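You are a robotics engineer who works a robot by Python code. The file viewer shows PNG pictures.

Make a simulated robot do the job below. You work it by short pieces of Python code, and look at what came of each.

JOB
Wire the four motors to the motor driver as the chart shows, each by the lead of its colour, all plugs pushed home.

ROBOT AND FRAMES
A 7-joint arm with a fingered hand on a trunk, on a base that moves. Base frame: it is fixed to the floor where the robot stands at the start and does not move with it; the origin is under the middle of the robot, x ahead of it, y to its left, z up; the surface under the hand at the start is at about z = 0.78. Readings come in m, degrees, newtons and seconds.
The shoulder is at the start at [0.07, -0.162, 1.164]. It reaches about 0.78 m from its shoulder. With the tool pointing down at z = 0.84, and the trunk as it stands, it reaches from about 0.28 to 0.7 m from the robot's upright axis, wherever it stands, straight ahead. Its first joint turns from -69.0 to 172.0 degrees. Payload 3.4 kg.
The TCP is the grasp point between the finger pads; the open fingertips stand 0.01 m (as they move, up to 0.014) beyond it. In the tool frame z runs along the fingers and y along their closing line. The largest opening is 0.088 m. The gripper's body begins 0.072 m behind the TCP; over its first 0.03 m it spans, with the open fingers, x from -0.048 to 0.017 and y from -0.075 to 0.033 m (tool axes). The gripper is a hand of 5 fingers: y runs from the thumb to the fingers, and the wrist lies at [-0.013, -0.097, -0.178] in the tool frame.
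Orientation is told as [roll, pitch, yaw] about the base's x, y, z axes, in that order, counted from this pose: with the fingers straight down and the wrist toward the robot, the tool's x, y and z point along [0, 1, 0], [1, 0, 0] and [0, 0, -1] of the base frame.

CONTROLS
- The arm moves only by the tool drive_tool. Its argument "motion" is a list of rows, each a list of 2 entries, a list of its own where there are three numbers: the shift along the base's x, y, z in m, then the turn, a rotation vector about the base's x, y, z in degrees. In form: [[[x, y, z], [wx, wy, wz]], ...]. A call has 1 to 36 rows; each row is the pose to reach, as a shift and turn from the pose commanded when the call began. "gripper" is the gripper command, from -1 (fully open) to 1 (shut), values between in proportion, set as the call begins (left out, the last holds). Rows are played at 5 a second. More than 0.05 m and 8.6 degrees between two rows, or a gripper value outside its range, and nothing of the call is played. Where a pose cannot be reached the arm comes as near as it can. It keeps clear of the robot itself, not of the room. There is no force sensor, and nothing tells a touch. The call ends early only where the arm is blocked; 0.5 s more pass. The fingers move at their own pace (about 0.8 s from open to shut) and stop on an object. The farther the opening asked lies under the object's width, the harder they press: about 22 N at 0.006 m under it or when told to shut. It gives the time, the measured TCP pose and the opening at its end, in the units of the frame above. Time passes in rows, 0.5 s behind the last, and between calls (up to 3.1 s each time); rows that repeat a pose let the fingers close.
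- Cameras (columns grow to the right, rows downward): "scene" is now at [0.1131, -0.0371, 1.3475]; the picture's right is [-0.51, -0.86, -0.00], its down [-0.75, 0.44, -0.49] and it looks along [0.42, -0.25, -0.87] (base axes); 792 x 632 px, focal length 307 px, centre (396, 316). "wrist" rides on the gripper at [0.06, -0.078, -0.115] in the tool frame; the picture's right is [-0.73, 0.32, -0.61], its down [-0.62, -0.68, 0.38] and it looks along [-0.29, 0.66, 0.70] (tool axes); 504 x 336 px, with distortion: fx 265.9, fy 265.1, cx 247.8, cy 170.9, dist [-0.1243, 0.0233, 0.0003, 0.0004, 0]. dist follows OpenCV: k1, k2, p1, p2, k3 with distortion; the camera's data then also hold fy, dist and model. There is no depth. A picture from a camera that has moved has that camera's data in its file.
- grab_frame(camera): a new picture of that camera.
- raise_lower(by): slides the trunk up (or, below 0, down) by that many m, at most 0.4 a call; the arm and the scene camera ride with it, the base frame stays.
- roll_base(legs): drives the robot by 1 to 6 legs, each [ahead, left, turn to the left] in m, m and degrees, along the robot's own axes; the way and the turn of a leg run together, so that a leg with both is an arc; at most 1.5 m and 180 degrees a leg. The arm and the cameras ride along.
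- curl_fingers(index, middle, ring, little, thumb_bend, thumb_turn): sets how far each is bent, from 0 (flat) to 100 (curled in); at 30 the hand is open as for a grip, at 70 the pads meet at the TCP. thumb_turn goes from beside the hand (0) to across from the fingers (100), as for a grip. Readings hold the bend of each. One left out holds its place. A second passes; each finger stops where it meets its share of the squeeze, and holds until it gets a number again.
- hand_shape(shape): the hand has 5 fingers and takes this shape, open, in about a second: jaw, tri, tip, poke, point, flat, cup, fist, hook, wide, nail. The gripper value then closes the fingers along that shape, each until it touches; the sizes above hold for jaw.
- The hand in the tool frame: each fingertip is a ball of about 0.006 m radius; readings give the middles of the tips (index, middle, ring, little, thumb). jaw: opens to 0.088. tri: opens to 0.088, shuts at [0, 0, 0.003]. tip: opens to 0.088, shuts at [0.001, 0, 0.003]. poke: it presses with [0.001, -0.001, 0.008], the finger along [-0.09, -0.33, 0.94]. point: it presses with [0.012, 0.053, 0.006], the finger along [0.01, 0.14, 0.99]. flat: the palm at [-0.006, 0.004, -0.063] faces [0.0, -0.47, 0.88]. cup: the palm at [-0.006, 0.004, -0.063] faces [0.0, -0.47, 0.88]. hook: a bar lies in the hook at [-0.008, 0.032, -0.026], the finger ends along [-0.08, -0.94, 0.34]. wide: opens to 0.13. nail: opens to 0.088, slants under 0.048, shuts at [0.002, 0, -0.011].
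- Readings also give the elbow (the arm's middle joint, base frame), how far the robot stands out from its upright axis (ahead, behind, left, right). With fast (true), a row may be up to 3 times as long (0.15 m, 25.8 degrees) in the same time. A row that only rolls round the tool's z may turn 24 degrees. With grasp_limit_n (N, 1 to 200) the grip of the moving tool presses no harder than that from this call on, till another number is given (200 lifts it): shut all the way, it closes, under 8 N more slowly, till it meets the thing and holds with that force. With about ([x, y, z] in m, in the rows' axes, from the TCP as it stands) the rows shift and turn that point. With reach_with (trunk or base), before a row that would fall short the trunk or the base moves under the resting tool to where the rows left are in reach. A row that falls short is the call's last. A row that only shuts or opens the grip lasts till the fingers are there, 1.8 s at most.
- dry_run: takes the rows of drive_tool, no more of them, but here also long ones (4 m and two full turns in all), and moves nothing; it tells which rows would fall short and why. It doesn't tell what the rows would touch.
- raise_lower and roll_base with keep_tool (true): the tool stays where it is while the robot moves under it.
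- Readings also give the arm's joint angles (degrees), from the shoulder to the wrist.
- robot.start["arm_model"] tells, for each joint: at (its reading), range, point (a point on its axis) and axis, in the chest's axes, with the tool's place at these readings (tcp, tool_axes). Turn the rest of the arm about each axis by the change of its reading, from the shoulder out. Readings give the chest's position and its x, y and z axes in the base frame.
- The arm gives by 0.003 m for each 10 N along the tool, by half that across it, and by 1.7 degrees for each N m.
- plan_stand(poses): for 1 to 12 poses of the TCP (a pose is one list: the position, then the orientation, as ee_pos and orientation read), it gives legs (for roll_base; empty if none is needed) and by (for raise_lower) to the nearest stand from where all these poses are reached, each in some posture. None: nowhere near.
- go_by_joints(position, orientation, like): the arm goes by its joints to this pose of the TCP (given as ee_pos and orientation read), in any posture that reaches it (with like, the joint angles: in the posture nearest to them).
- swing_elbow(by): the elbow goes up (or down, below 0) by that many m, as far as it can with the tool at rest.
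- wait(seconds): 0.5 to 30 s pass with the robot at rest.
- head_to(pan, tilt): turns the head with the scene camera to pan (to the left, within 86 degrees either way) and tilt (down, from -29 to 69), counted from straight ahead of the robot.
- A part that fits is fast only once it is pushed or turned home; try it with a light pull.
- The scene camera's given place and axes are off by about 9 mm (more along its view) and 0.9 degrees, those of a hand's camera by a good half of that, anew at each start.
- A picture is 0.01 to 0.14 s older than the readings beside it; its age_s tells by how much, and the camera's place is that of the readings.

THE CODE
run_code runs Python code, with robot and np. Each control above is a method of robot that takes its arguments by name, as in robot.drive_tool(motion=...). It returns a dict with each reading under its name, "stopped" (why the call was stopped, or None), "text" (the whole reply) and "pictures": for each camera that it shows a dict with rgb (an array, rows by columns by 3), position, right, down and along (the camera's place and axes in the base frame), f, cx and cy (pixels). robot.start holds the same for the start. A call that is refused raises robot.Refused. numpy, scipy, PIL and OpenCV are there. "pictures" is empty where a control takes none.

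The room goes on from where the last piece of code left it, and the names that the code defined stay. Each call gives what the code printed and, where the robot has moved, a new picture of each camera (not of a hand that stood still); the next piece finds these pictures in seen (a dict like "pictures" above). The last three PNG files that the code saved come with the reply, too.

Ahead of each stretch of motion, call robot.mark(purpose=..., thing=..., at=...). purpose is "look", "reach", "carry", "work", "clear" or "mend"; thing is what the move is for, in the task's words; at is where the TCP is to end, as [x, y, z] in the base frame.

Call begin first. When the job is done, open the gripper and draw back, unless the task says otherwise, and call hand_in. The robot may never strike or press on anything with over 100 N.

Request:
begin()

```text
The code runs in /workdir/runs/start0.
time_s: 0.0
ee_pos: [0.369, 0.1424, 1.1331]
orientation: [0.2, 0.0, 0.0]
gripper_width: 0.0877
shape: jaw
bend: [30.0, 30.0, 30.0, 30.0, 30.0, 97.0]
fingertips: [[0.0053, 0.0485, 0.0017], [-0.01, 0.0499, 0.0027], [-0.0231, 0.05, -0.0001], [-0.0354, 0.0471, -0.0168], [-0.0001, -0.0505, 0.0018]]
joint angles: [137.7, -2.5, -99.9, 107.5, -82.8, 77.0, -71.7]
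elbow: [0.2817, -0.1205, 1.3885]
trunk travel left (down, up): [-0.65, 0.29]
robot x, y, heading: [0.0013, 0.0005, -0.1]
stands out: [0.433, 0.261, 0.261, 0.261]
chest position: [-0.0002, -0.0008, 1.1626]
chest axes: [[1.0, 0.0, -0.0005], [0.0, 1.0, 0.0005], [0.0005, -0.0005, 1.0]]
head pan, tilt: [-30.3, 60.5]
at 0 s; pictures: scene, wrist
```

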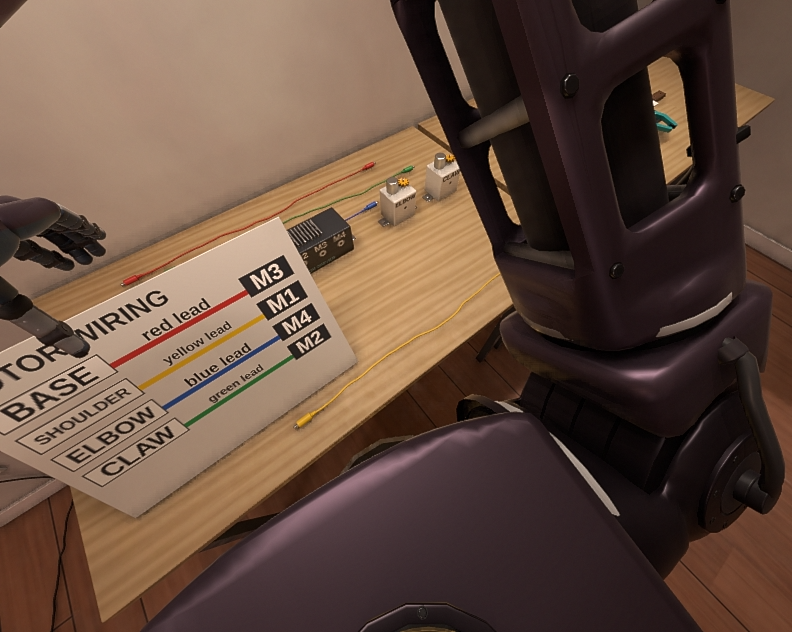

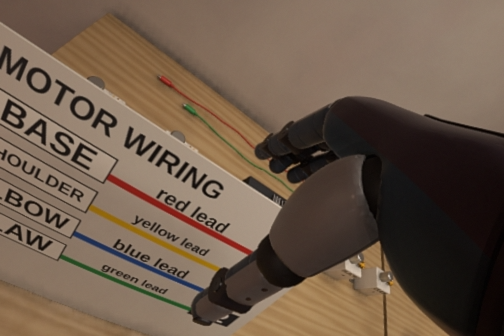

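```python
import numpy as np, cv2
from PIL import Image
s=robot.start
for k,v in s.items():
    if k not in('pictures','text'): print(k,v)
for c,p in s['pictures'].items():
    print(c,{k:v for k,v in p.items() if k!='rgb'})
im=s['pictures']['scene']['rgb']
Image.fromarray(im).resize((1584,1264),Image.LANCZOS).save('s0.png')
Image.fromarray(im[120:300,260:500]).resize((1440,1080),Image.LANCZOS).save('s0c.png')
```

```text
stopped None
time_s 0.0
ee_pos [0.369, 0.1424, 1.1331]
orientation [0.2, 0.0, 0.0]
gripper_width 0.0877
shape jaw
bend [30.0, 30.0, 30.0, 30.0, 30.0, 97.0]
fingertips [[0.0053, 0.0485, 0.0017], [-0.01, 0.0499, 0.0027], [-0.0231, 0.05, -0.0001], [-0.0354, 0.0471, -0.0168], [-0.0001, -0.0505, 0.0018]]
joint angles [137.7, -2.5, -99.9, 107.5, -82.8, 77.0, -71.7]
elbow [0.2817, -0.1205, 1.3885]
trunk travel left (down, up) [-0.65, 0.29]
robot x, y, heading [0.0013, 0.0005, -0.1]
stands out [0.433, 0.261, 0.261, 0.261]
chest position [-0.0002, -0.0008, 1.1626]
chest axes [[1.0, 0.0, -0.0005], [0.0, 1.0, 0.0005], [0.0005, -0.0005, 1.0]]
head pan, tilt [-30.3, 60.5]
arm_model {'at': [137.7, -2.53, -99.91, 107.51, -82.75, 77.0, -71.65], 'range': [[-66.0, 170.0], [-23.0, 147.0], [-147.0, 147.0], [2.0, 144.0], [-164.0, 164.0], [-81.0, 81.0], [-172.0, 172.0]], 'point': [[0.0694, -0.0946, 0.0001], [0.0694, -0.1611, 0.0001], [0.1317, -0.157, 0.0686], [0.2799, -0.1193, 0.2242], [0.2899, -0.0324, 0.2127], [0.2706, 0.1318, 0.1481], [0.3038, 0.1318, 0.1042]], 'axis': [[0.0, -1.0, 0.0005], [0.7399, -0.0003, -0.6727], [0.6721, 0.0445, 0.7392], [-0.734, 0.1722, 0.657], [-0.1087, 0.9251, -0.3639], [-0.7577, -0.3141, -0.5721], [0.6026, 0.0, -0.798]], 'slides': [False, False, False, False, False, False, False], 'tcp': [0.3677, 0.1445, -0.0297], 'tool_axes': [[0.0006, 1.0, 0.0005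], [1.0, -0.0006, 0.001], [0.001, 0.0005, -1.0]]}
scene {'position': array([ 0.1131, -0.0371,  1.3475]), 'right': array([-5.052e-01, -8.630e-01, -1.000e-04]), 'down': array([-0.7513,  0.4399, -0.4919]), 'along': array([ 0.4246, -0.2484, -0.8706]), 'f': 307.2, 'cx': 396.0, 'cy': 316.0, 'age_s': 0.043}
wrist {'position': array([0.2901, 0.2021, 1.2472]), 'right': array([ 0.3208, -0.7276,  0.6063]), 'down': array([-0.681 , -0.6222, -0.3863]), 'along': array([ 0.6583, -0.289 , -0.695 ]), 'f': 265.9, 'cx': 247.8, 'cy': 170.9, 'fy': 265.1, 'dist': array([-0.1243,  0.0233,  0.0003,  0.0004,  0.    ]), 'model': 'radial', 'age_s': 0.035}
at 0 s; pictures: s0.png, s0c.png
```

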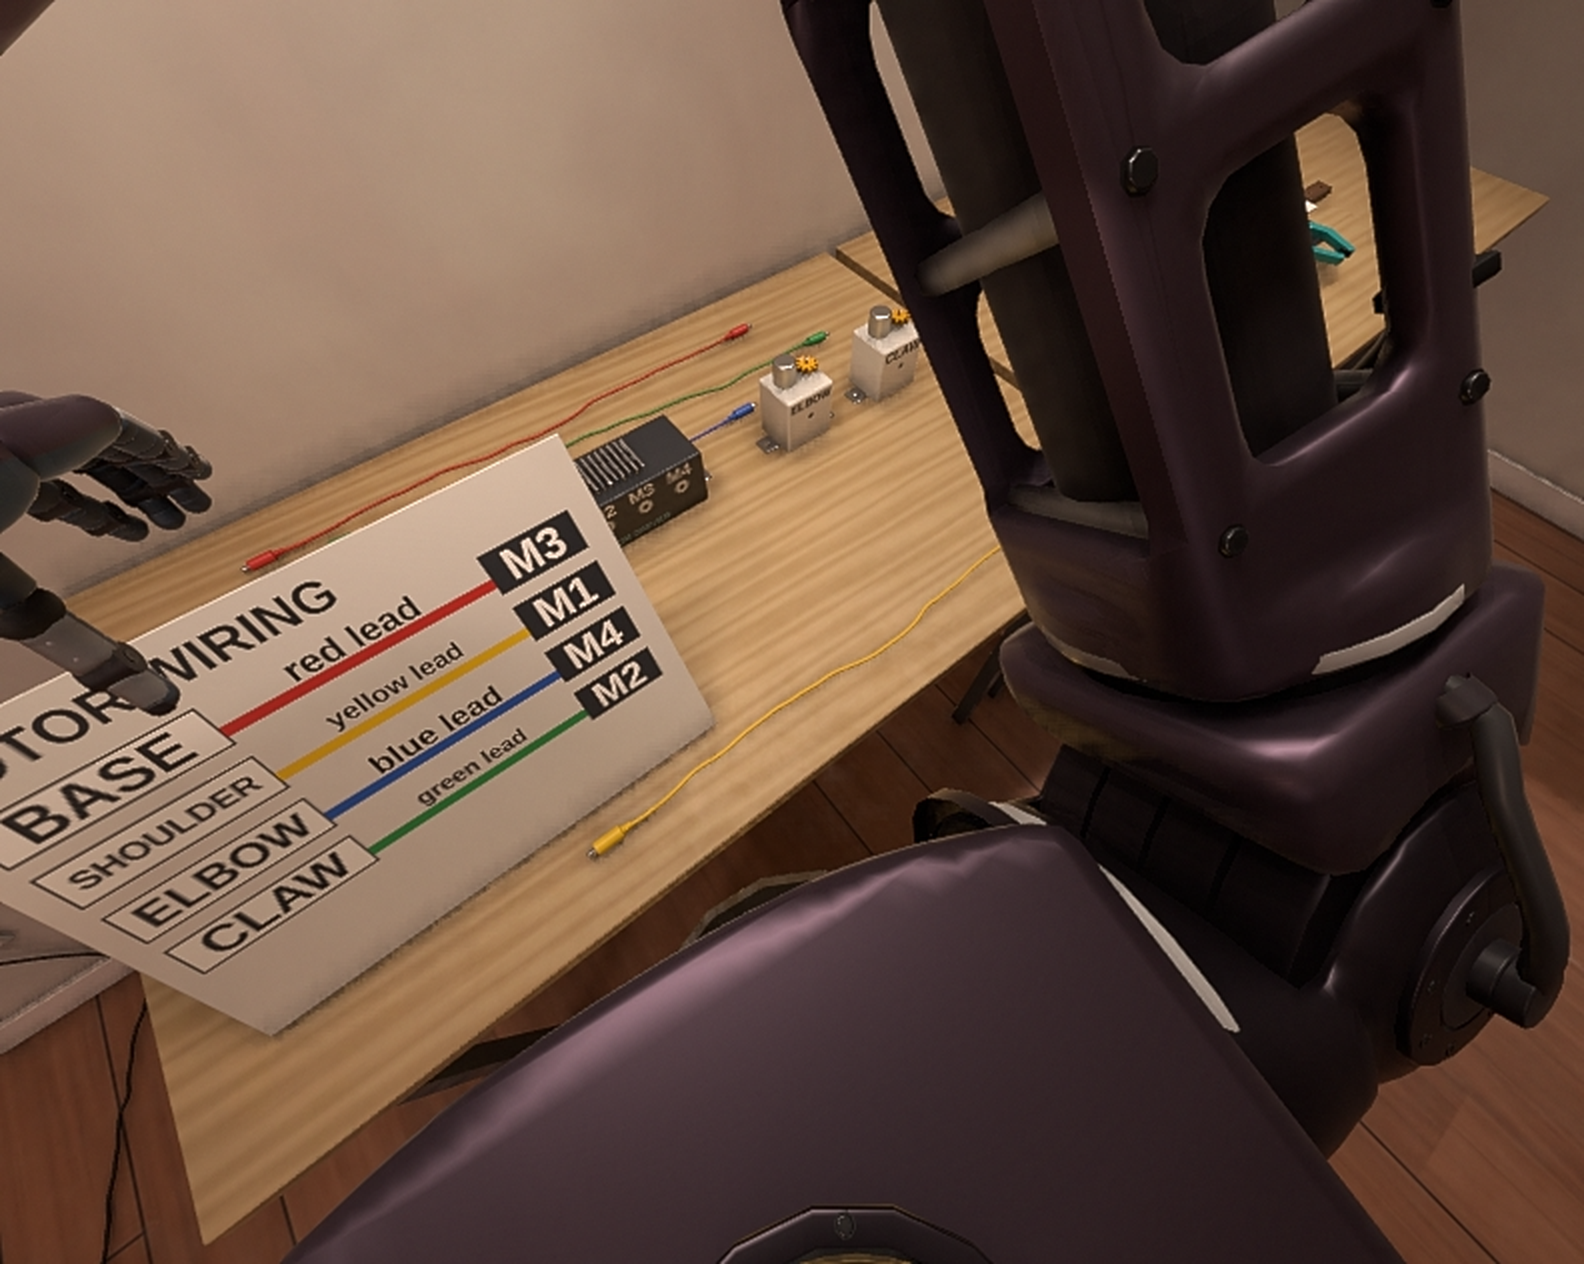

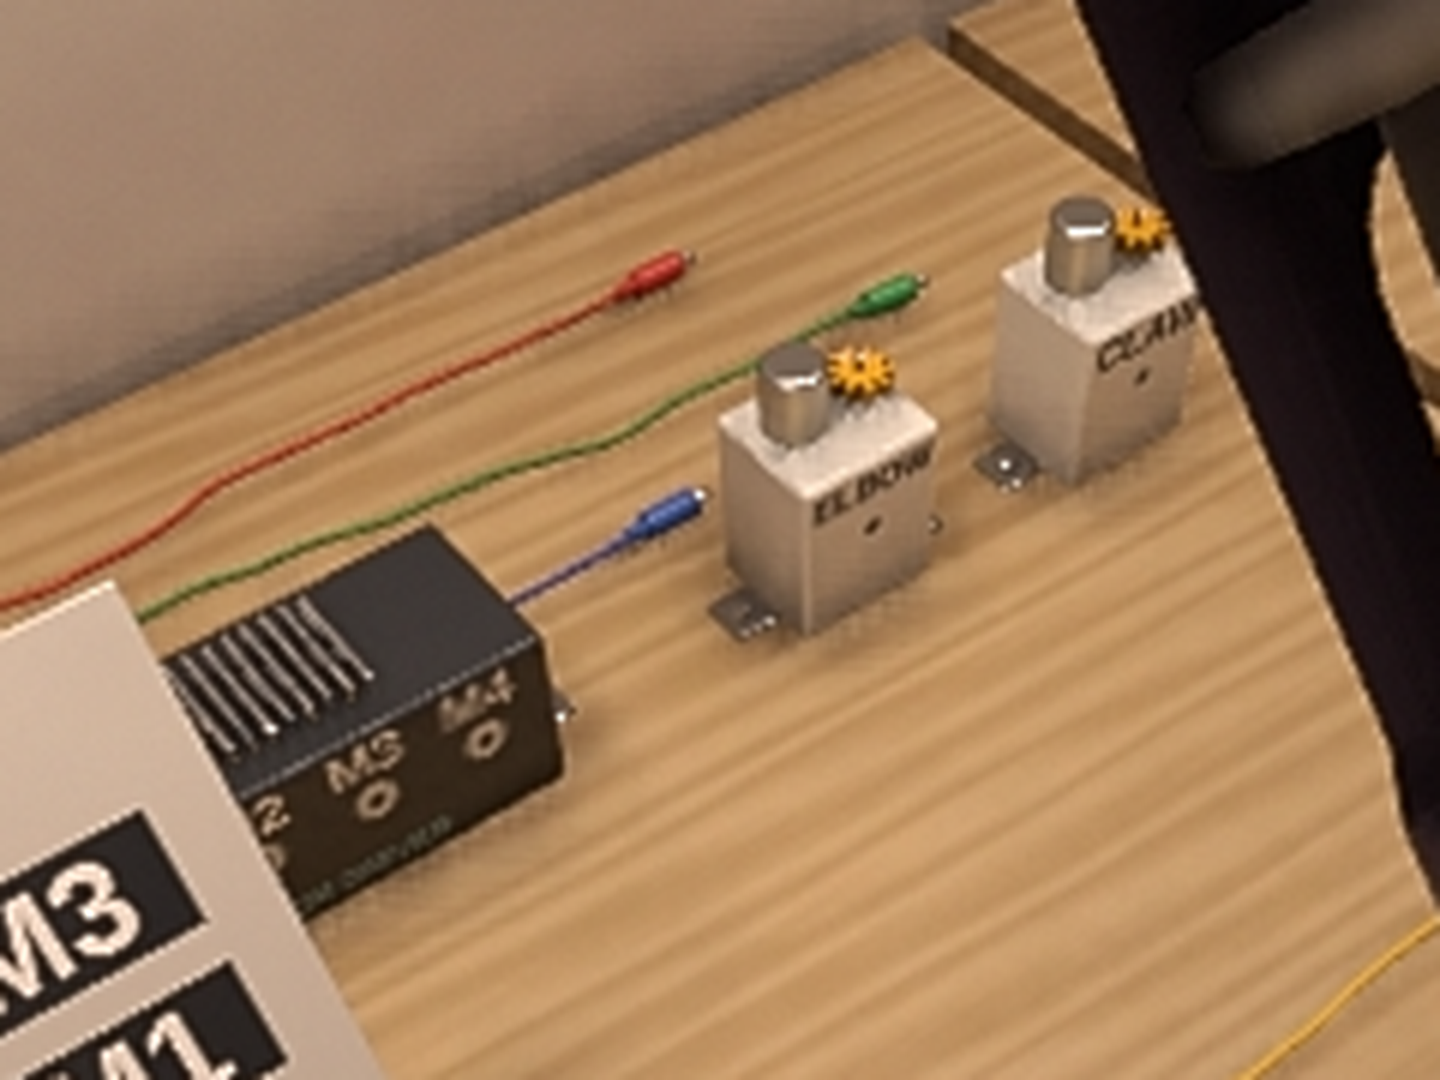

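```python
def ray(p,u,v):
    if 'dist' in p:
        K=np.array([[p['f'],0,p['cx']],[0,p['fy'],p['cy']],[0,0,1]])
        x,y=cv2.undistortPoints(np.array([[[u,v]]],float),K,np.array(p['dist'],float),None,None,None)[0,0] if False else cv2.undistortPointsIter(np.array([[[u,v]]],float),K,np.array(p['dist'],float),None,None,(3,100,1e-9))[0,0]
    else:
        x=(u-p['cx'])/p['f'];y=(v-p['cy'])/p['f']
    d=np.array(p['along'])+x*np.array(p['right'])+y*np.array(p['down'])
    return np.array(p['position']),d/np.linalg.norm(d)
def onz(p,u,v,z=0.78):
    o,d=ray(p,u,v); return o+d*(z-o[2])/d[2]
def proj(p,X):
    X=np.array(X,float)-np.array(p['position'])
    x=X@np.array(p['right']);y=X@np.array(p['down']);z=X@np.array(p['along'])
    x=x/z;y=y/z
    if 'dist' in p:
        k1,k2,p1,p2,k3=p['dist'];r2=x*x+y*y;g=1+k1*r2+k2*r2*r2+k3*r2**3
        xd=x*g+2*p1*x*y+p2*(r2+2*x*x);yd=y*g+p1*(r2+2*y*y)+2*p2*x*y
        return np.stack([p['f']*xd+p['cx'],p['fy']*yd+p['cy']],-1)
    return np.stack([p['f']*x+p['cx'],p['f']*y+p['cy']],-1)
np.set_printoptions(precision=4,suppress=True,linewidth=160)
P0=s['pictures']['scene'];W0=s['pictures']['wrist']
for n,(u,v) in dict(redL=(130,281),redR=(369,166),greenR=(408,169),blueR=(370,206),yelL=(303,422),yelR=(499,274),chartBR=(357,362),chartBL=(137,517),tabFL=(102,622),tabFR=(513,306),tabBR=(414,127),tabBL=(35,298),drvFR=(354,249),elbFL=(394,226),elbFR=(415,214),clawFL=(439,200),tab2=(774,100)).items():
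    print(n,onz(P0,u,v))
for n,(u,v) in dict(redL=(165,80),greenL=(190,108),tabBL=(108,14)).items():
    print(n,onz(W0,u,v))
Image.fromarray(W0['rgb']).resize((1512,1008),Image.LANCZOS).save('w0.png')
```

```text
redL [0.7734 0.2756 0.78  ]
redR [ 0.8655 -0.3858  0.78  ]
greenR [ 0.796  -0.4772  0.78  ]
blueR [ 0.7149 -0.3091  0.78  ]
yelL [0.2867 0.0527 0.78  ]
yelR [ 0.3659 -0.4594  0.78  ]
chartBR [ 0.3392 -0.081   0.78  ]
chartBL [0.2839 0.328  0.78  ]
tabFL [0.1797 0.3866 0.78  ]
tabFR [ 0.2835 -0.4298  0.78  ]
tabBR [ 0.9696 -0.6062  0.78  ]
tabBL [0.8294 0.4618 0.78  ]
drvFR [ 0.602  -0.2054  0.78  ]
elbFL [ 0.6193 -0.3274  0.78  ]
elbFR [ 0.6289 -0.3964  0.78  ]
clawFL [ 0.6414 -0.4807  0.78  ]
tab2 [ 0.4712 -1.7883  0.78  ]
redL [0.7838 0.3035 0.78  ]
greenL [0.7673 0.2154 0.78  ]
tabBL [0.828  0.5129 0.78  ]
at 0 s; pictures: w0.png
```

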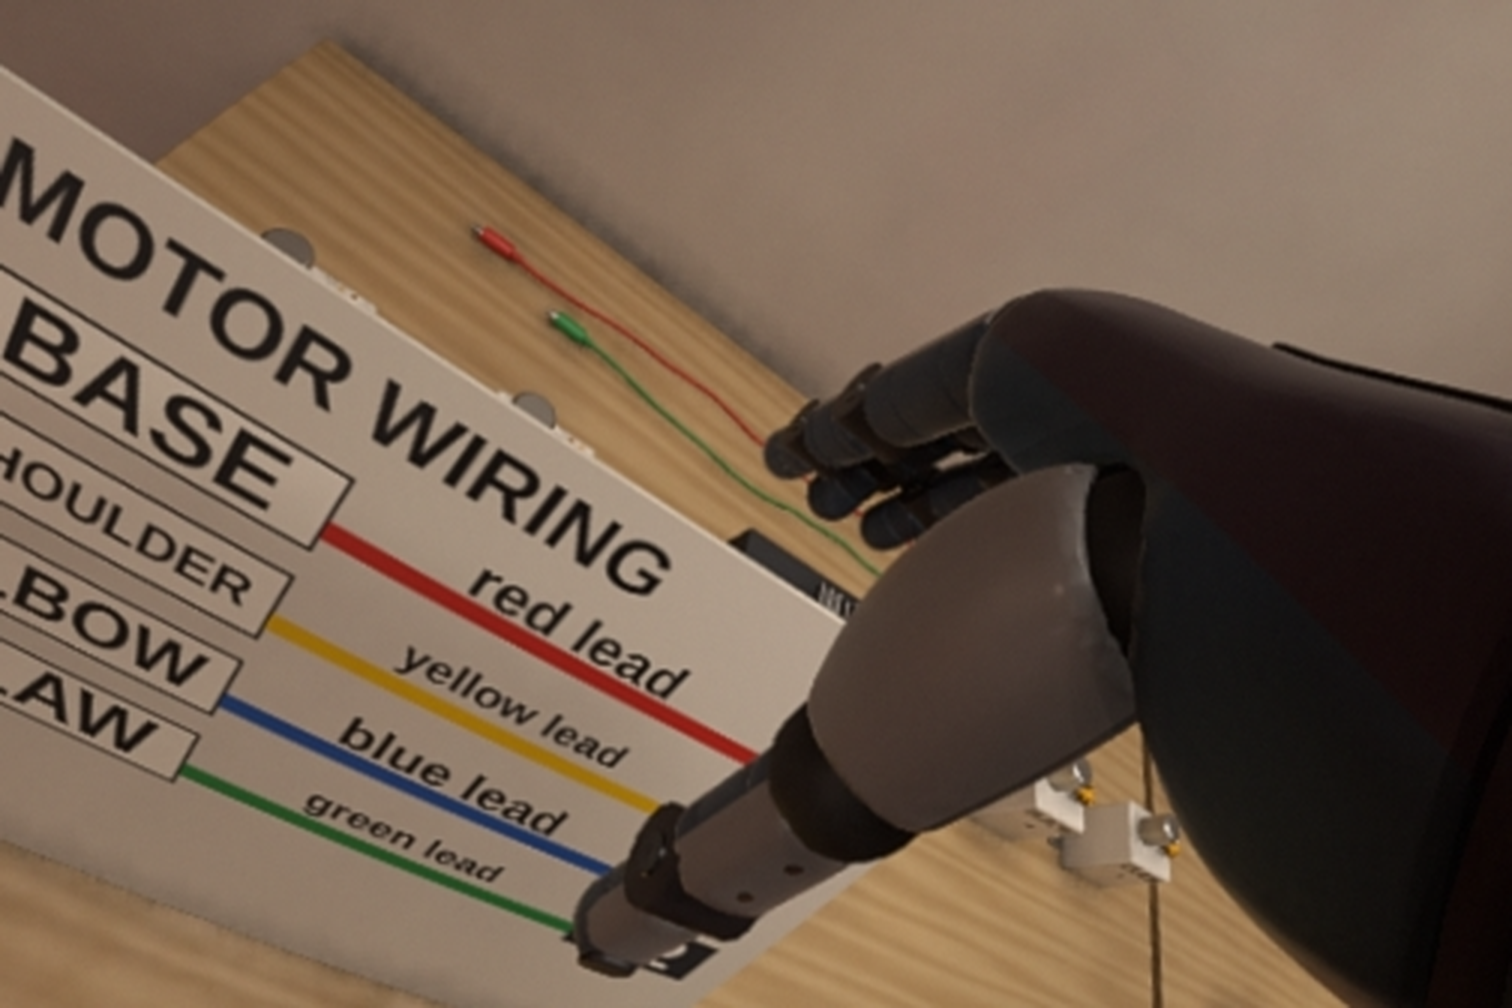

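```python
def plane(p,a,b):
    o,d1=ray(p,*a);_,d2=ray(p,*b);n=np.cross(d1,d2);n/=np.linalg.norm(n);return n,n@o
def hit(p,uv,pl):
    o,d=ray(p,*uv);n,c=pl;return o+d*(c-n@o)/(n@d)
plw=plane(W0,(0,22),(280,207.5))
for uv in [(279,217),(140,284),(0,352)]:
    print(hit(P0,uv,plw))
pls=plane(P0,(279,217),(0,352))
print(hit(W0,(0,22),pls))
# left edge of the chart
pl=plane(P0,(137,517),(0,452))
print(pl)
# rough heights
def height(p,base,top):
    B=onz(p,*base);o,d=ray(p,*top)
    t=((B[:2]-o[:2])@d[:2])/(d[:2]@d[:2]);return B,o+d*t
f=lambda u,v:(260+u/6-.5,120+v/6-.5)
print('drv',height(P0,f(565,775),f(538,632)))
print('elb',height(P0,f(810,635),f(806,495)))
print('claw',height(P0,f(1078,482),f(1085,340)))
import inspect
print([m for m in dir(robot) if not m.startswith('_')])
```

```text
[ 0.5084 -0.0654  1.0199]
[0.4791 0.1312 1.023 ]
[0.458  0.2826 1.0234]
[0.4431 0.3858 1.0245]
(array([ 0.6275, -0.727 , -0.2787]), np.float64(-0.2776348698996873))
drv (array([ 0.6033, -0.2052,  0.78  ]), array([ 0.6035, -0.2045,  0.8571]))
elb (array([ 0.6207, -0.3297,  0.78  ]), array([ 0.6213, -0.3286,  0.8529]))
claw (array([ 0.6417, -0.4814,  0.78  ]), array([ 0.6454, -0.477 ,  0.8512]))
['Refused', 'start']
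at 0 s; pictures: none, as the robot has not moved
```

```python
from scipy.spatial.transform import Rotation as Rot
from scipy.optimize import least_squares
AM=s['arm_model']
Q0=np.array(AM['at']);QR=np.array(AM['range']);PT=np.array(AM['point']);AX=np.array(AM['axis']);AX/=np.linalg.norm(AX,axis=1)[:,None]
TCP0=np.array(AM['tcp']);RT0=np.array(AM['tool_axes']).T
def rod(a,t):
    K=np.array([[0,-a[2],a[1]],[a[2],0,-a[0]],[-a[1],a[0],0]]);return np.eye(3)+np.sin(t)*K+(1-np.cos(t))*K@K
def fk(q):
    R=np.eye(3);t=np.zeros(3);pts=[]
    for i in range(7):
        pts.append(R@PT[i]+t)
        Ri=rod(AX[i],np.radians(q[i]-Q0[i]));t=t+R@(PT[i]-Ri@PT[i]);R=R@Ri
    return R@TCP0+t,R@RT0,np.array(pts)
RD=np.array([[0,1,0],[1,0,0],[0,0,-1.]]).T
def ori2R(o): return Rot.from_euler('xyz',o,degrees=True).as_matrix()@RD
def R2ori(R): return Rot.from_matrix(R@RD.T).as_euler('xyz',degrees=True)
def Rz(a): return rod(np.array([0,0,1.]),np.radians(a))
def Rx(a): return rod(np.array([1.,0,0]),np.radians(a))
def Ry(a): return rod(np.array([0,1.,0]),np.radians(a))
for q in ([0,0,0,0,0,0,0],[0,0,0,90,0,0,0],[90,0,0,0,0,0,0],[0,90,0,0,0,0,0]):
    p,R,pts=fk(q);print(q,p,pts[3],pts[5],R2ori(R))
print(robot.plan_stand(poses=[[0.8655,-0.3858,0.79,0,0,7.4]]))
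print(robot.plan_stand(poses=[[0.775,0.29,0.79,0,0,7.4]]))
print(robot.plan_stand(poses=[[0.715,-0.309,0.79,0,0,187.4]]))
r=robot.dry_run(motion=[[[0.49,-0.53,-0.34],[0,0,7]]]);print(r['text'])
```

```text
[0, 0, 0, 0, 0, 0, 0] [ 0.04   -0.1488 -0.7702] [ 0.098  -0.1612 -0.3088] [ 0.0696 -0.1614 -0.5698] [-0.0328 36.9749 -0.0235]
[0, 0, 0, 90, 0, 0, 0] [ 0.5594 -0.1487 -0.3668] [ 0.098  -0.1612 -0.3088] [ 0.359  -0.1613 -0.3372] [ -0.0497 -53.0251   0.0393]
[90, 0, 0, 0, 0, 0, 0] [ 0.8398 -0.1485 -0.0293] [ 0.3783 -0.1611  0.0288] [ 0.6393 -0.1612  0.0003] [ -0.0414 -53.0251   0.0355]
[0, 90, 0, 0, 0, 0, 0] [ 0.0397 -0.9315 -0.0121] [ 0.0979 -0.4701  0.0003] [ 0.0693 -0.7311  0.0005] [-90.0057  -0.0359 -37.0006]
{'stopped': None, 'text': 'legs: [[0.225, -0.225, 0.0], [0.0, 0.0, 15.0]]\nby: -0.1', 'legs': [[0.225, -0.225, 0.0], [0.0, 0.0, 15.0]], 'by': -0.1, 'pictures': {}}
{'stopped': None, 'text': 'legs: [[0.225, 0.075, 0.0], [0.0, 0.0, 15.0]]\nby: -0.1', 'legs': [[0.225, 0.075, 0.0], [0.0, 0.0, 15.0]], 'by': -0.1, 'pictures': {}}
{'stopped': None, 'text': 'legs: [[0.225, -0.15, 0.0], [0.0, 0.0, 30.0]]\nby: -0.1', 'legs': [[0.225, -0.15, 0.0], [0.0, 0.0, 30.0]], 'by': -0.1, 'pictures': {}}
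would fall short: row 1 (row 1: joint 7 at its end (1 is at the shoulder); short by 0.237 m and 2.0 degrees; no clear posture reaches the last pose from here; it does with the base 0.3 m ahead and 0.0 to the left; with reach_with the robot looks for a place from which the rows are in reach)
fingertips at the last pose, as now bent (base frame): [[0.906, -0.375, 0.792], [0.909, -0.389, 0.791], [0.911, -0.403, 0.794], [0.91, -0.416, 0.81], [0.809, -0.392, 0.793]]
at 0 s; pictures: scene, wrist
```

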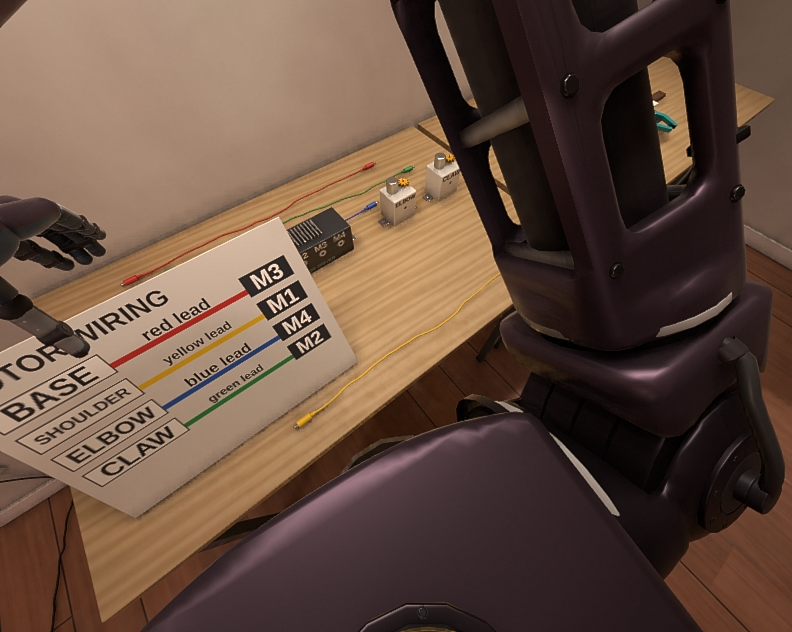

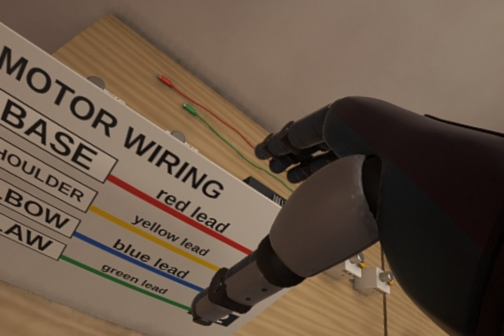

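```python
robot.mark(purpose="look",thing="left end of the table and the left motors",at=[0.369,0.1424,1.1331])
r=robot.head_to(pan=50,tilt=52)
print(r['text'])
P1=r['pictures']['scene']
Image.fromarray(P1['rgb']).resize((1584,1264),Image.LANCZOS).save('s1.png')
```

```text
time_s: 1.9
ee_pos: [0.3687, 0.1425, 1.1329]
orientation: [0.2, 0.0, 0.0]
gripper_width: 0.0877
shape: jaw
bend: [30.0, 30.0, 30.0, 30.0, 30.0, 97.0]
fingertips: [[0.0053, 0.0485, 0.0017], [-0.01, 0.0499, 0.0027], [-0.0231, 0.05, -0.0001], [-0.0354, 0.0471, -0.0168], [-0.0001, -0.0505, 0.0018]]
joint angles: [137.7, -2.5, -99.9, 107.6, -82.7, 77.0, -71.6]
elbow: [0.2817, -0.1205, 1.3885]
trunk travel left (down, up): [-0.65, 0.29]
robot x, y, heading: [0.0013, 0.0005, -0.1]
stands out: [0.432, 0.261, 0.261, 0.261]
chest position: [-0.0003, -0.0007, 1.1626]
chest axes: [[1.0, 0.0, -0.0005], [0.0, 1.0, 0.0004], [0.0005, -0.0004, 1.0]]
head pan, tilt: [49.9, 52.0]
Traceback (most recent call last):
  File "code5", line 5, in <module>
    P1=r['pictures']['scene']
       ~~~~~~~~~~~~~^^^^^^^^^
KeyError: 'scene'
at 2 s; pictures: scene, wrist
```

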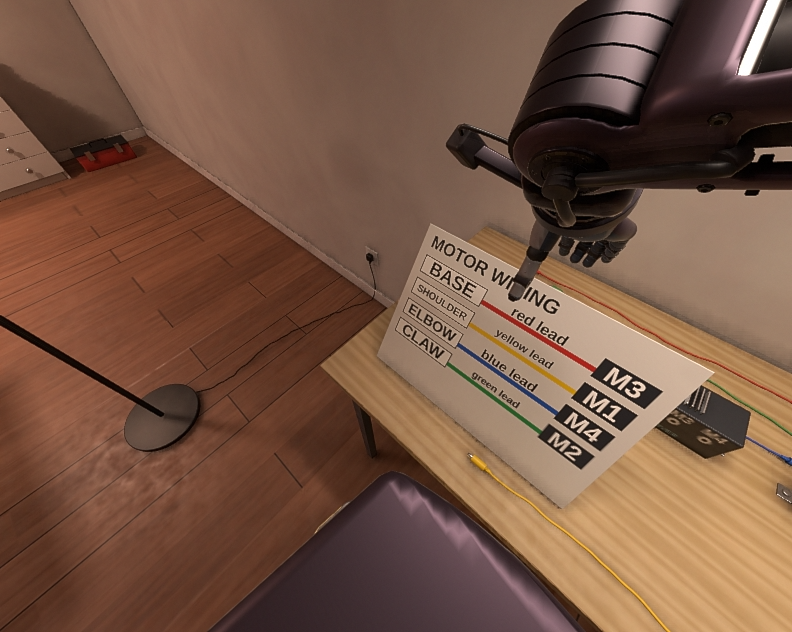

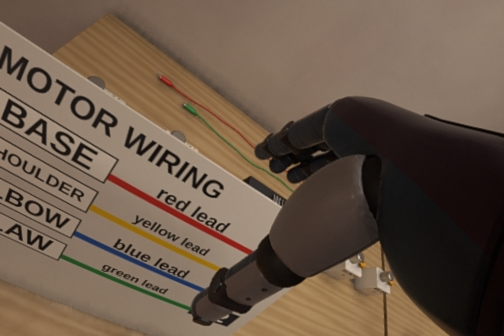

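```python
P1=seen['scene'];print({k:v for k,v in P1.items() if k!='rgb'})
def tri(obs):
    A=np.zeros((3,3));b=np.zeros(3)
    for p,uv in obs:
        o,d=ray(p,*uv);M=np.eye(3)-np.outer(d,d);A+=M;b+=M@o
    return np.linalg.solve(A,b)
for n,(u,v) in dict(lamp=(162,416),lampR=(200,400),cord1=(260,352),cord2=(330,315),cord3=(375,298),wall1=(300,247),wall2=(150,133),leg=(373,457)).items():
    print(n,onz(P1,u,v,0.0))
for n,(u,v) in dict(tabFL=(320,365),tabBL=(490,227),chartBL=(377,356),chartBR=(562,509),yelL=(480,463),drvFR=(708,459)).items():
    print(n,onz(P1,u,v))
print(onz(P1,431,224,1.022),onz(P1,714,371,1.022))
def crop(p,x0,y0,x1,y1,name,sc=None,gain=1.0):
    im=p['rgb'][y0:y1,x0:x1]
    if gain!=1: im=(255*(im/255.)**(1/gain)).astype(np.uint8)
    sc=sc or max(1,int(1400/max(x1-x0,y1-y0)))
    Image.fromarray(im).resize(((x1-x0)*sc,(y1-y0)*sc),Image.BICUBIC).save(name);return sc
crop(P1,360,80,792,520,'a.png',3,1.4)
```

```text
{'position': array([0.1041, 0.063 , 1.3591]), 'right': array([ 0.7649, -0.6442, -0.0006]), 'down': array([-0.5078, -0.6023, -0.6159]), 'along': array([ 0.3964,  0.4714, -0.7878]), 'f': 307.2, 'cx': 396.0, 'cy': 316.0, 'age_s': 0.046}
lamp [-0.3796  1.1169  0.    ]
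lampR [-0.2236  1.0835 -0.    ]
cord1 [0.1014 1.1475 0.    ]
cord2 [0.5084 1.1213 0.    ]
cord3 [0.7801 1.0588 0.    ]
wall1 [0.6723 1.7543 0.    ]
wall2 [0.3833 4.4144 0.    ]
leg [0.2388 0.3718 0.    ]
tabFL [0.1866 0.4125 0.78  ]
tabBL [0.8428 0.4894 0.78  ]
chartBL [0.2929 0.3518 0.78  ]
chartBR [ 0.3459 -0.0627  0.78  ]
yelL [0.298  0.0668 0.78  ]
drvFR [ 0.6087 -0.1865  0.78  ]
[0.4592 0.3861 1.022 ] [ 0.5157 -0.0508  1.022 ]
at 2 s; pictures: a.png
```

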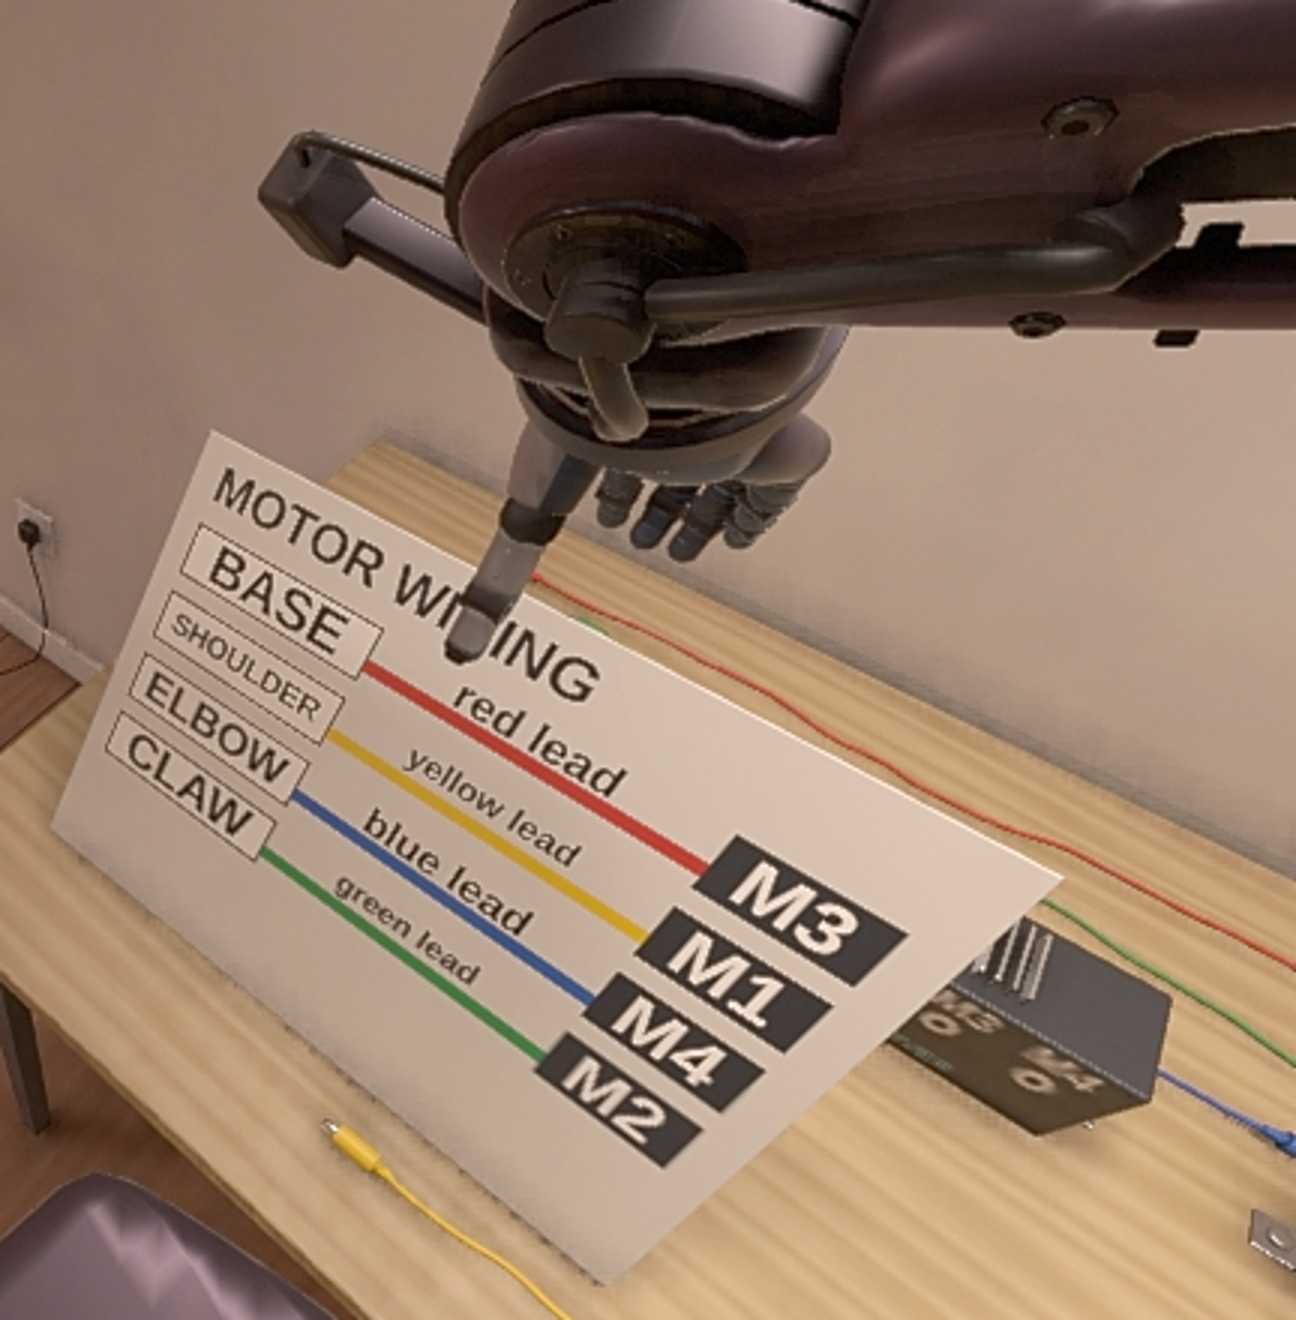

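```python
ST=r
def cur():
    return np.array(ST['ee_pos']),ori2R(ST['orientation'])
def rows_to(poses,p0=None,R0=None):
    if p0 is None: p0,R0=cur()
    return [[list(map(float,np.array(p)-p0)),list(map(float,Rot.from_matrix(R@R0.T).as_rotvec(degrees=True)))] for p,R in poses]
for z in (0.68,0.76,0.85,0.95):
    Rt=Rz(100)@RD
    poses=[([0.4,-0.1,1.0],Rz(45)@RD),([0.35,0.0,z],Rt),([0.0,0.0,z],Rt)]
    rr=robot.dry_run(motion=rows_to(poses));print(z,rr['text'],'\n')
for z in (1.15,1.2,1.25):
    print(z,onz(P0,530,413,z),onz(P1,392,472,z),onz(P0,345,472,z),onz(P1,575,630,z))
print(onz(P0,380,440,0.2),onz(P0,380,440,0.3),onz(P1,330,515,0.2),onz(P1,330,515,0.3))
```

```text
0.68 would fall short: row 3 (row 3: joint 5, 7 at its end (1 is at the shoulder); short by 0.131 m and 1.0 degrees; no clear posture reaches the last pose from here; it does with the base 0.0 m ahead and 0.1 to the left; it does with the tool turned by [-12.0, 9.0, 0.0] degrees about the base axes; with reach_with the robot looks for a place from which the rows are in reach)
fingertips at the last pose, as now bent (base frame): [[-0.014, 0.049, 0.679], [0.0, 0.052, 0.678], [0.014, 0.055, 0.681], [0.027, 0.055, 0.697], [0.008, -0.048, 0.68]] 

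0.76 would fall short: row 3 (row 3: joint 4, 5, 7 at its end (1 is at the shoulder); short by 0.108 m and 0.0 degrees; no clear posture reaches the last pose from here; it does with the base -0.1 m ahead and 0.0 to the left; it does with the tool turned by [-12.0, 9.0, 0.0] degrees about the base axes; with reach_with the robot looks for a place from which the rows are in reach)
fingertips at the last pose, as now bent (base frame): [[-0.014, 0.049, 0.759], [0.0, 0.052, 0.758], [0.014, 0.055, 0.761], [0.027, 0.055, 0.777], [0.008, -0.048, 0.76]] 

0.85 would fall short: row 2, 3 (row 2: joint 3, 7 at its end (1 is at the shoulder); short by 0.025 m and 8.0 degrees; the last pose is in reach with the trunk moved by 0.1 m; with reach_with the robot looks for a place from which the rows are in reach)
fingertips at the last pose, as now bent (base frame): [[-0.014, 0.049, 0.849], [0.0, 0.052, 0.848], [0.014, 0.055, 0.851], [0.027, 0.055, 0.867], [0.008, -0.048, 0.85]] 

0.95 would fall short: row 2, 3 (row 2: joint 7 at its end (1 is at the shoulder); short by 0.051 m and 24.0 degrees; the last pose is in reach with the trunk moved by 0.2 m; with reach_with the robot looks for a place from which the rows are in reach)
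fingertips at the last pose, as now bent (base frame): [[-0.014, 0.049, 0.949], [0.0, 0.052, 0.948], [0.014, 0.055, 0.951], [0.027, 0.055, 0.967], [0.008, -0.048, 0.95]] 

1.15 [ 0.1067 -0.1306  1.15  ] [0.1285 0.096  1.15  ] [ 0.1355 -0.0163  1.15  ] [ 0.1517 -0.0136  1.15  ]
1.2 [ 0.1084 -0.107   1.2   ] [0.1227 0.0881 1.2   ] [ 0.1298 -0.0215  1.2   ] [0.1404 0.0047 1.2   ]
1.25 [ 0.11   -0.0833  1.25  ] [0.1168 0.0802 1.25  ] [ 0.1241 -0.0268  1.25  ] [0.129 0.023 1.25 ]
[ 0.2716 -0.0649  0.2   ] [ 0.2578 -0.0625  0.3   ] [0.0095 0.2775 0.2   ] [0.0176 0.259  0.3   ]
at 2 s; pictures: scene, wrist
```

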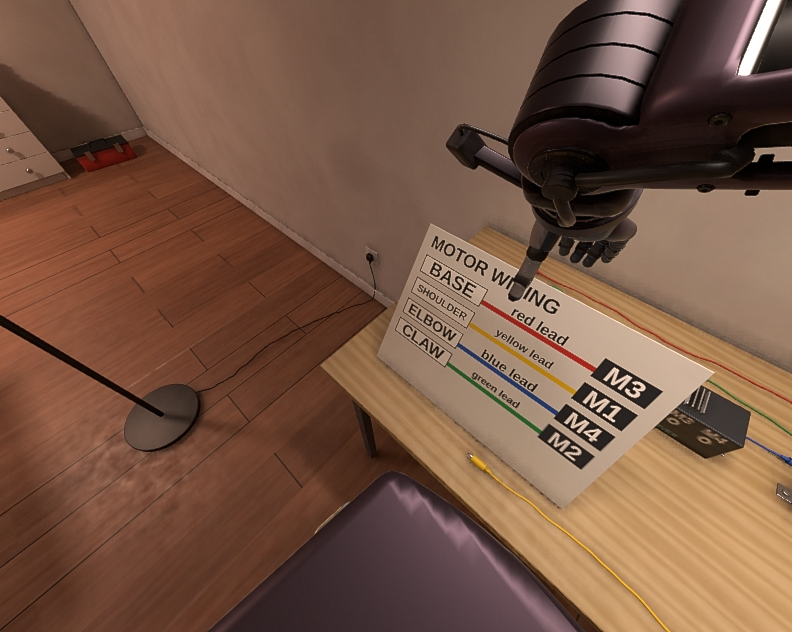

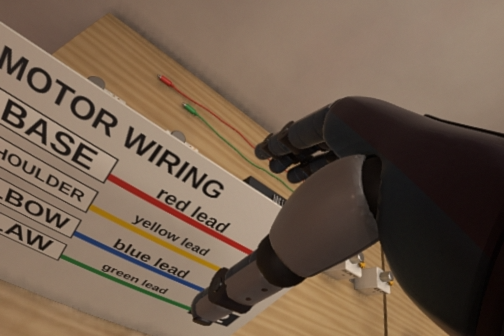

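```python
def ik(p,R,q0,w0=0.0,qref=None):
    lo=QR[:,0]+1;hi=QR[:,1]-1
    q0=np.clip(q0,lo+.01,hi-.01)
    if qref is None:qref=q0
    def res(q):
        pp,RR,_=fk(q)
        return np.r_[(pp-p)*1000,Rot.from_matrix(RR@R.T).as_rotvec(degrees=True)*3,w0*(q-qref)]
    o=least_squares(res,q0,bounds=(lo,hi),max_nfev=60)
    return o.x,np.linalg.norm(o.fun[:6])
rng=np.random.default_rng(0)
def reach(p,R,n=6):
    for i in range(n):
        q,e=ik(p,R,rng.uniform(QR[:,0],QR[:,1])*0.5+np.array([20,20,0,40,0,0,0])*.5)
        if e<1:return q
    return None
import time;t0=time.time()
for z in (0.66,0.74,0.82):
    line=[]
    for x in (0.15,0.10,0.05,0.0,-0.05,-0.10,-0.15):
        R=Rz(110)@Ry(10)@RD
        q=reach(np.array([x,0.0,z-1.1626]),R)
        a=robot.plan_stand(poses=[[x,0.0,z,*map(float,R2ori(R))]])
        line.append((x,q is not None,a.get('legs'),a.get('by')))
    print(z);[print('  ',l) for l in line]
print(time.time()-t0)
```

```text
0.66
   (0.15, True, [], 0.0)
   (0.1, True, [], 0.0)
   (0.05, True, [], 0.0)
   (0.0, True, [], 0.0)
   (-0.05, True, [[-0.075, 0.0, 0.0]], 0.0)
   (-0.1, True, [[-0.075, 0.075, 0.0]], 0.0)
   (-0.15, True, [[-0.15, 0.0, 0.0]], 0.0)
0.74
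   (0.15, True, [], 0.0)
   (0.1, True, [], 0.0)
   (0.05, True, [], 0.0)
   (0.0, True, [], 0.0)
   (-0.05, True, [[-0.075, 0.0, 0.0]], 0.0)
   (-0.1, False, [[-0.075, 0.075, 0.0]], 0.0)
   (-0.15, True, [[-0.15, 0.0, 0.0]], 0.0)
0.82
   (0.15, False, [], 0.1)
   (0.1, False, [], 0.1)
   (0.05, False, [], 0.1)
   (0.0, False, [], 0.1)
   (-0.05, False, [[-0.075, 0.0, 0.0]], 0.1)
   (-0.1, False, [[0.15, 0.0, 0.0]], 0.0)
   (-0.15, True, [[0.075, 0.0, 0.0]], 0.0)
14.67086124420166
at 2 s; pictures: scene, wrist
```

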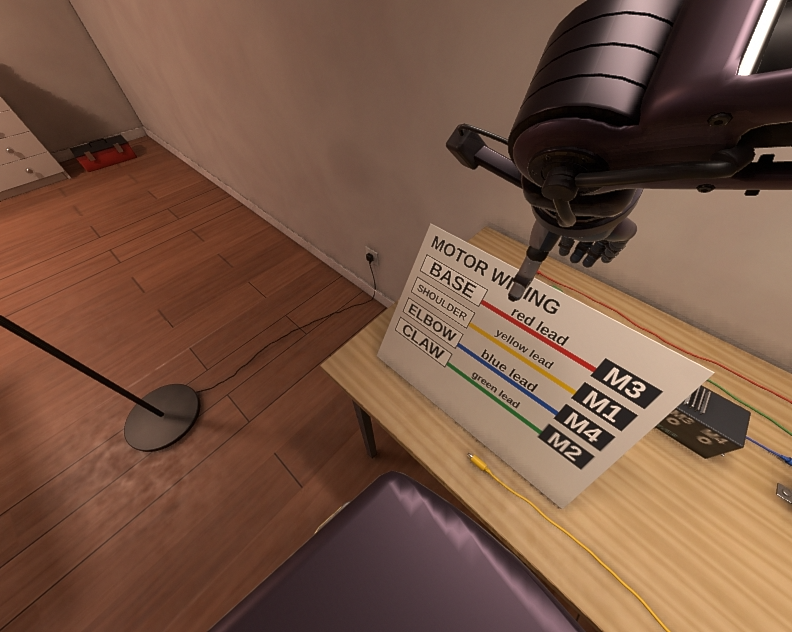

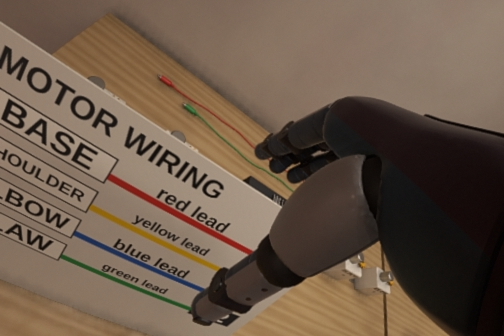

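```python
def fkj(q):
    R=np.eye(3);t=np.zeros(3);pts=np.zeros((7,3));ax=np.zeros((7,3))
    for i in range(7):
        pts[i]=R@PT[i]+t;ax[i]=R@AX[i]
        Ri=rod(AX[i],np.radians(q[i]-Q0[i]));t=t+R@(PT[i]-Ri@PT[i]);R=R@Ri
    p=R@TCP0+t
    J=np.vstack([np.cross(ax,p-pts).T,ax.T])
    return p,R@RT0,pts,J
def logR(R):
    v=np.array([R[2,1]-R[1,2],R[0,2]-R[2,0],R[1,0]-R[0,1]])/2;sn=np.linalg.norm(v);c=(np.trace(R)-1)/2
    if sn<1e-9:return v
    return v/sn*np.arctan2(sn,c)
QM=QR.mean(1);QH=(QR[:,1]-QR[:,0])/2
def ikf(p,R,q,it=60,cen=0.0):
    q=np.array(q,float)
    for k in range(it):
        pp,RR,pts,J=fkj(q);e=np.r_[p-pp,0.2*logR(R@RR.T)];n=np.linalg.norm(e)
        if n<2e-5 and (cen==0 or k>it//2):break
        J=J.copy();J[3:]*=0.2
        if n>0.08:e*=0.08/n
        Jp=J.T@np.linalg.inv(J@J.T+1e-4*np.eye(6));dq=Jp@e
        if cen and k<it-8:
            g=-((q-QM)/QH)**5;dq+=cen*(np.eye(7)-Jp@J)@g
        q=np.clip(q+np.degrees(dq),QR[:,0],QR[:,1])
    return q,n
TH=7.4;RTb=Rz(TH)
def T2B(p): return RTb@np.array(p,float)
def B2T(p): return RTb.T@np.array(p,float)
def handR(yaw,roll=0,tilt=0):
    # table frame; roll about the plug axis (tool x): + moves the wrist toward the finger side; tilt + leans to the cable side
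    return Rz(yaw)@RD@Rx(roll)@Ry(tilt)
def chest(stand):
    u,w,h,z=stand;return np.array([u,w,z]),Rz(h)
def sols(stand,p,R,n=14):
    c,Rc=chest(stand);out=[]
    for i in range(n):
        q0=np.array([rng.uniform(0,120),rng.uniform(0,70),rng.uniform(-90,60),rng.uniform(30,120),rng.uniform(-140,140),rng.uniform(-60,60),rng.uniform(-140,140)])
        q,e=ikf(Rc.T@(np.array(p)-c),Rc.T@R,q0,70,0.3)
        if e<5e-4 and not any(np.abs(q-o[0]).max()<15 for o in out):
            pts=fkj(q)[2]@Rc.T+c
            out.append((q,np.min(QH-np.abs(q-QM)),pts[3],pts[5]))
    return sorted(out,key=lambda o:-o[1])
def show(stand,p,R,k=3):
    o=sols(stand,p,R)
    if not o:print('   none')
    for q,m,el,wr in o[:k]:print('   ',q.round(0),'marg %.0f'%m,'elb',el.round(3),'wr',wr.round(3))
print(handR(-90,40)@np.array([-0.013,-0.097,-0.178]),handR(-90,0,20)@np.array([-0.013,-0.097,-0.178]))
for st in [(0,0,-7.4,1.163),(0,-0.15,0,1.163),(0,-0.15,0,1.26),(0.0,-0.25,0,1.2)]:
    print(st);print('  grasp');show(st,[0.30,0.02,0.789],handR(0))
    print('  M1');show(st,[0.555,-0.16,0.825],handR(-90,45))
```

```text
[-0.013  -0.0401  0.1987] [-0.0731  0.097   0.1628]
(0, 0, -7.4, 1.163)
  grasp
    [-24. -15. -38. 128. -36. -78.  12.] marg 3 elb [-0.037 -0.061  0.885] wr [0.203 0.007 0.967]
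  M1
    [  81.   26. -106.   63.  -81.   65.  -63.] marg 16 elb [ 0.317 -0.315  1.111] wr [ 0.542 -0.217  1.019]
(0, -0.15, 0, 1.163)
  grasp
   none
  M1
    [  82.   19. -106.   69.  -85.   63.  -42.] marg 18 elb [ 0.365 -0.388  1.111] wr [ 0.542 -0.217  1.019]
    [  80.   20. -102.   69.   92.  -66.  139.] marg 15 elb [ 0.363 -0.39   1.103] wr [ 0.542 -0.217  1.019]
    [ 66.  20. -77.  69.  73. -80. 136.] marg 1 elb [ 0.346 -0.39   1.047] wr [ 0.542 -0.217  1.019]
(0, -0.15, 0, 1.26)
  grasp
    [ -9. -17. -52.  87. -47. -71.  54.] marg 6 elb [ 0.041 -0.199  0.972] wr [0.203 0.007 0.967]
    [ -10.  -18.  -50.   87.  132.   70. -128.] marg 5 elb [ 0.036 -0.195  0.974] wr [0.203 0.007 0.967]
  M1
    [  67.   13. -100.   51.  -92.   59.  -51.] marg 22 elb [ 0.35  -0.354  1.135] wr [ 0.542 -0.217  1.019]
    [ 60.  13. -82.  51.  73. -67. 127.] marg 14 elb [ 0.337 -0.354  1.109] wr [ 0.542 -0.217  1.019]
    [ 53.  11. -64.  51.  58. -75. 124.] marg 6 elb [ 0.322 -0.345  1.084] wr [ 0.542 -0.217  1.019]
(0.0, -0.25, 0, 1.2)
  grasp
   none
  M1
    [  74.    1. -103.   49.  -88.   64.  -41.] marg 17 elb [ 0.366 -0.389  1.111] wr [ 0.542 -0.217  1.019]
    [ 72.   1. -96.  49.  86. -67. 138.] marg 14 elb [ 0.362 -0.391  1.1  ] wr [ 0.542 -0.217  1.019]
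    [ 64.   1. -79.  49.  69. -75. 137.] marg 6 elb [ 0.351 -0.389  1.072] wr [ 0.542 -0.217  1.019]
at 2 s; pictures: none, as the robot has not moved
```

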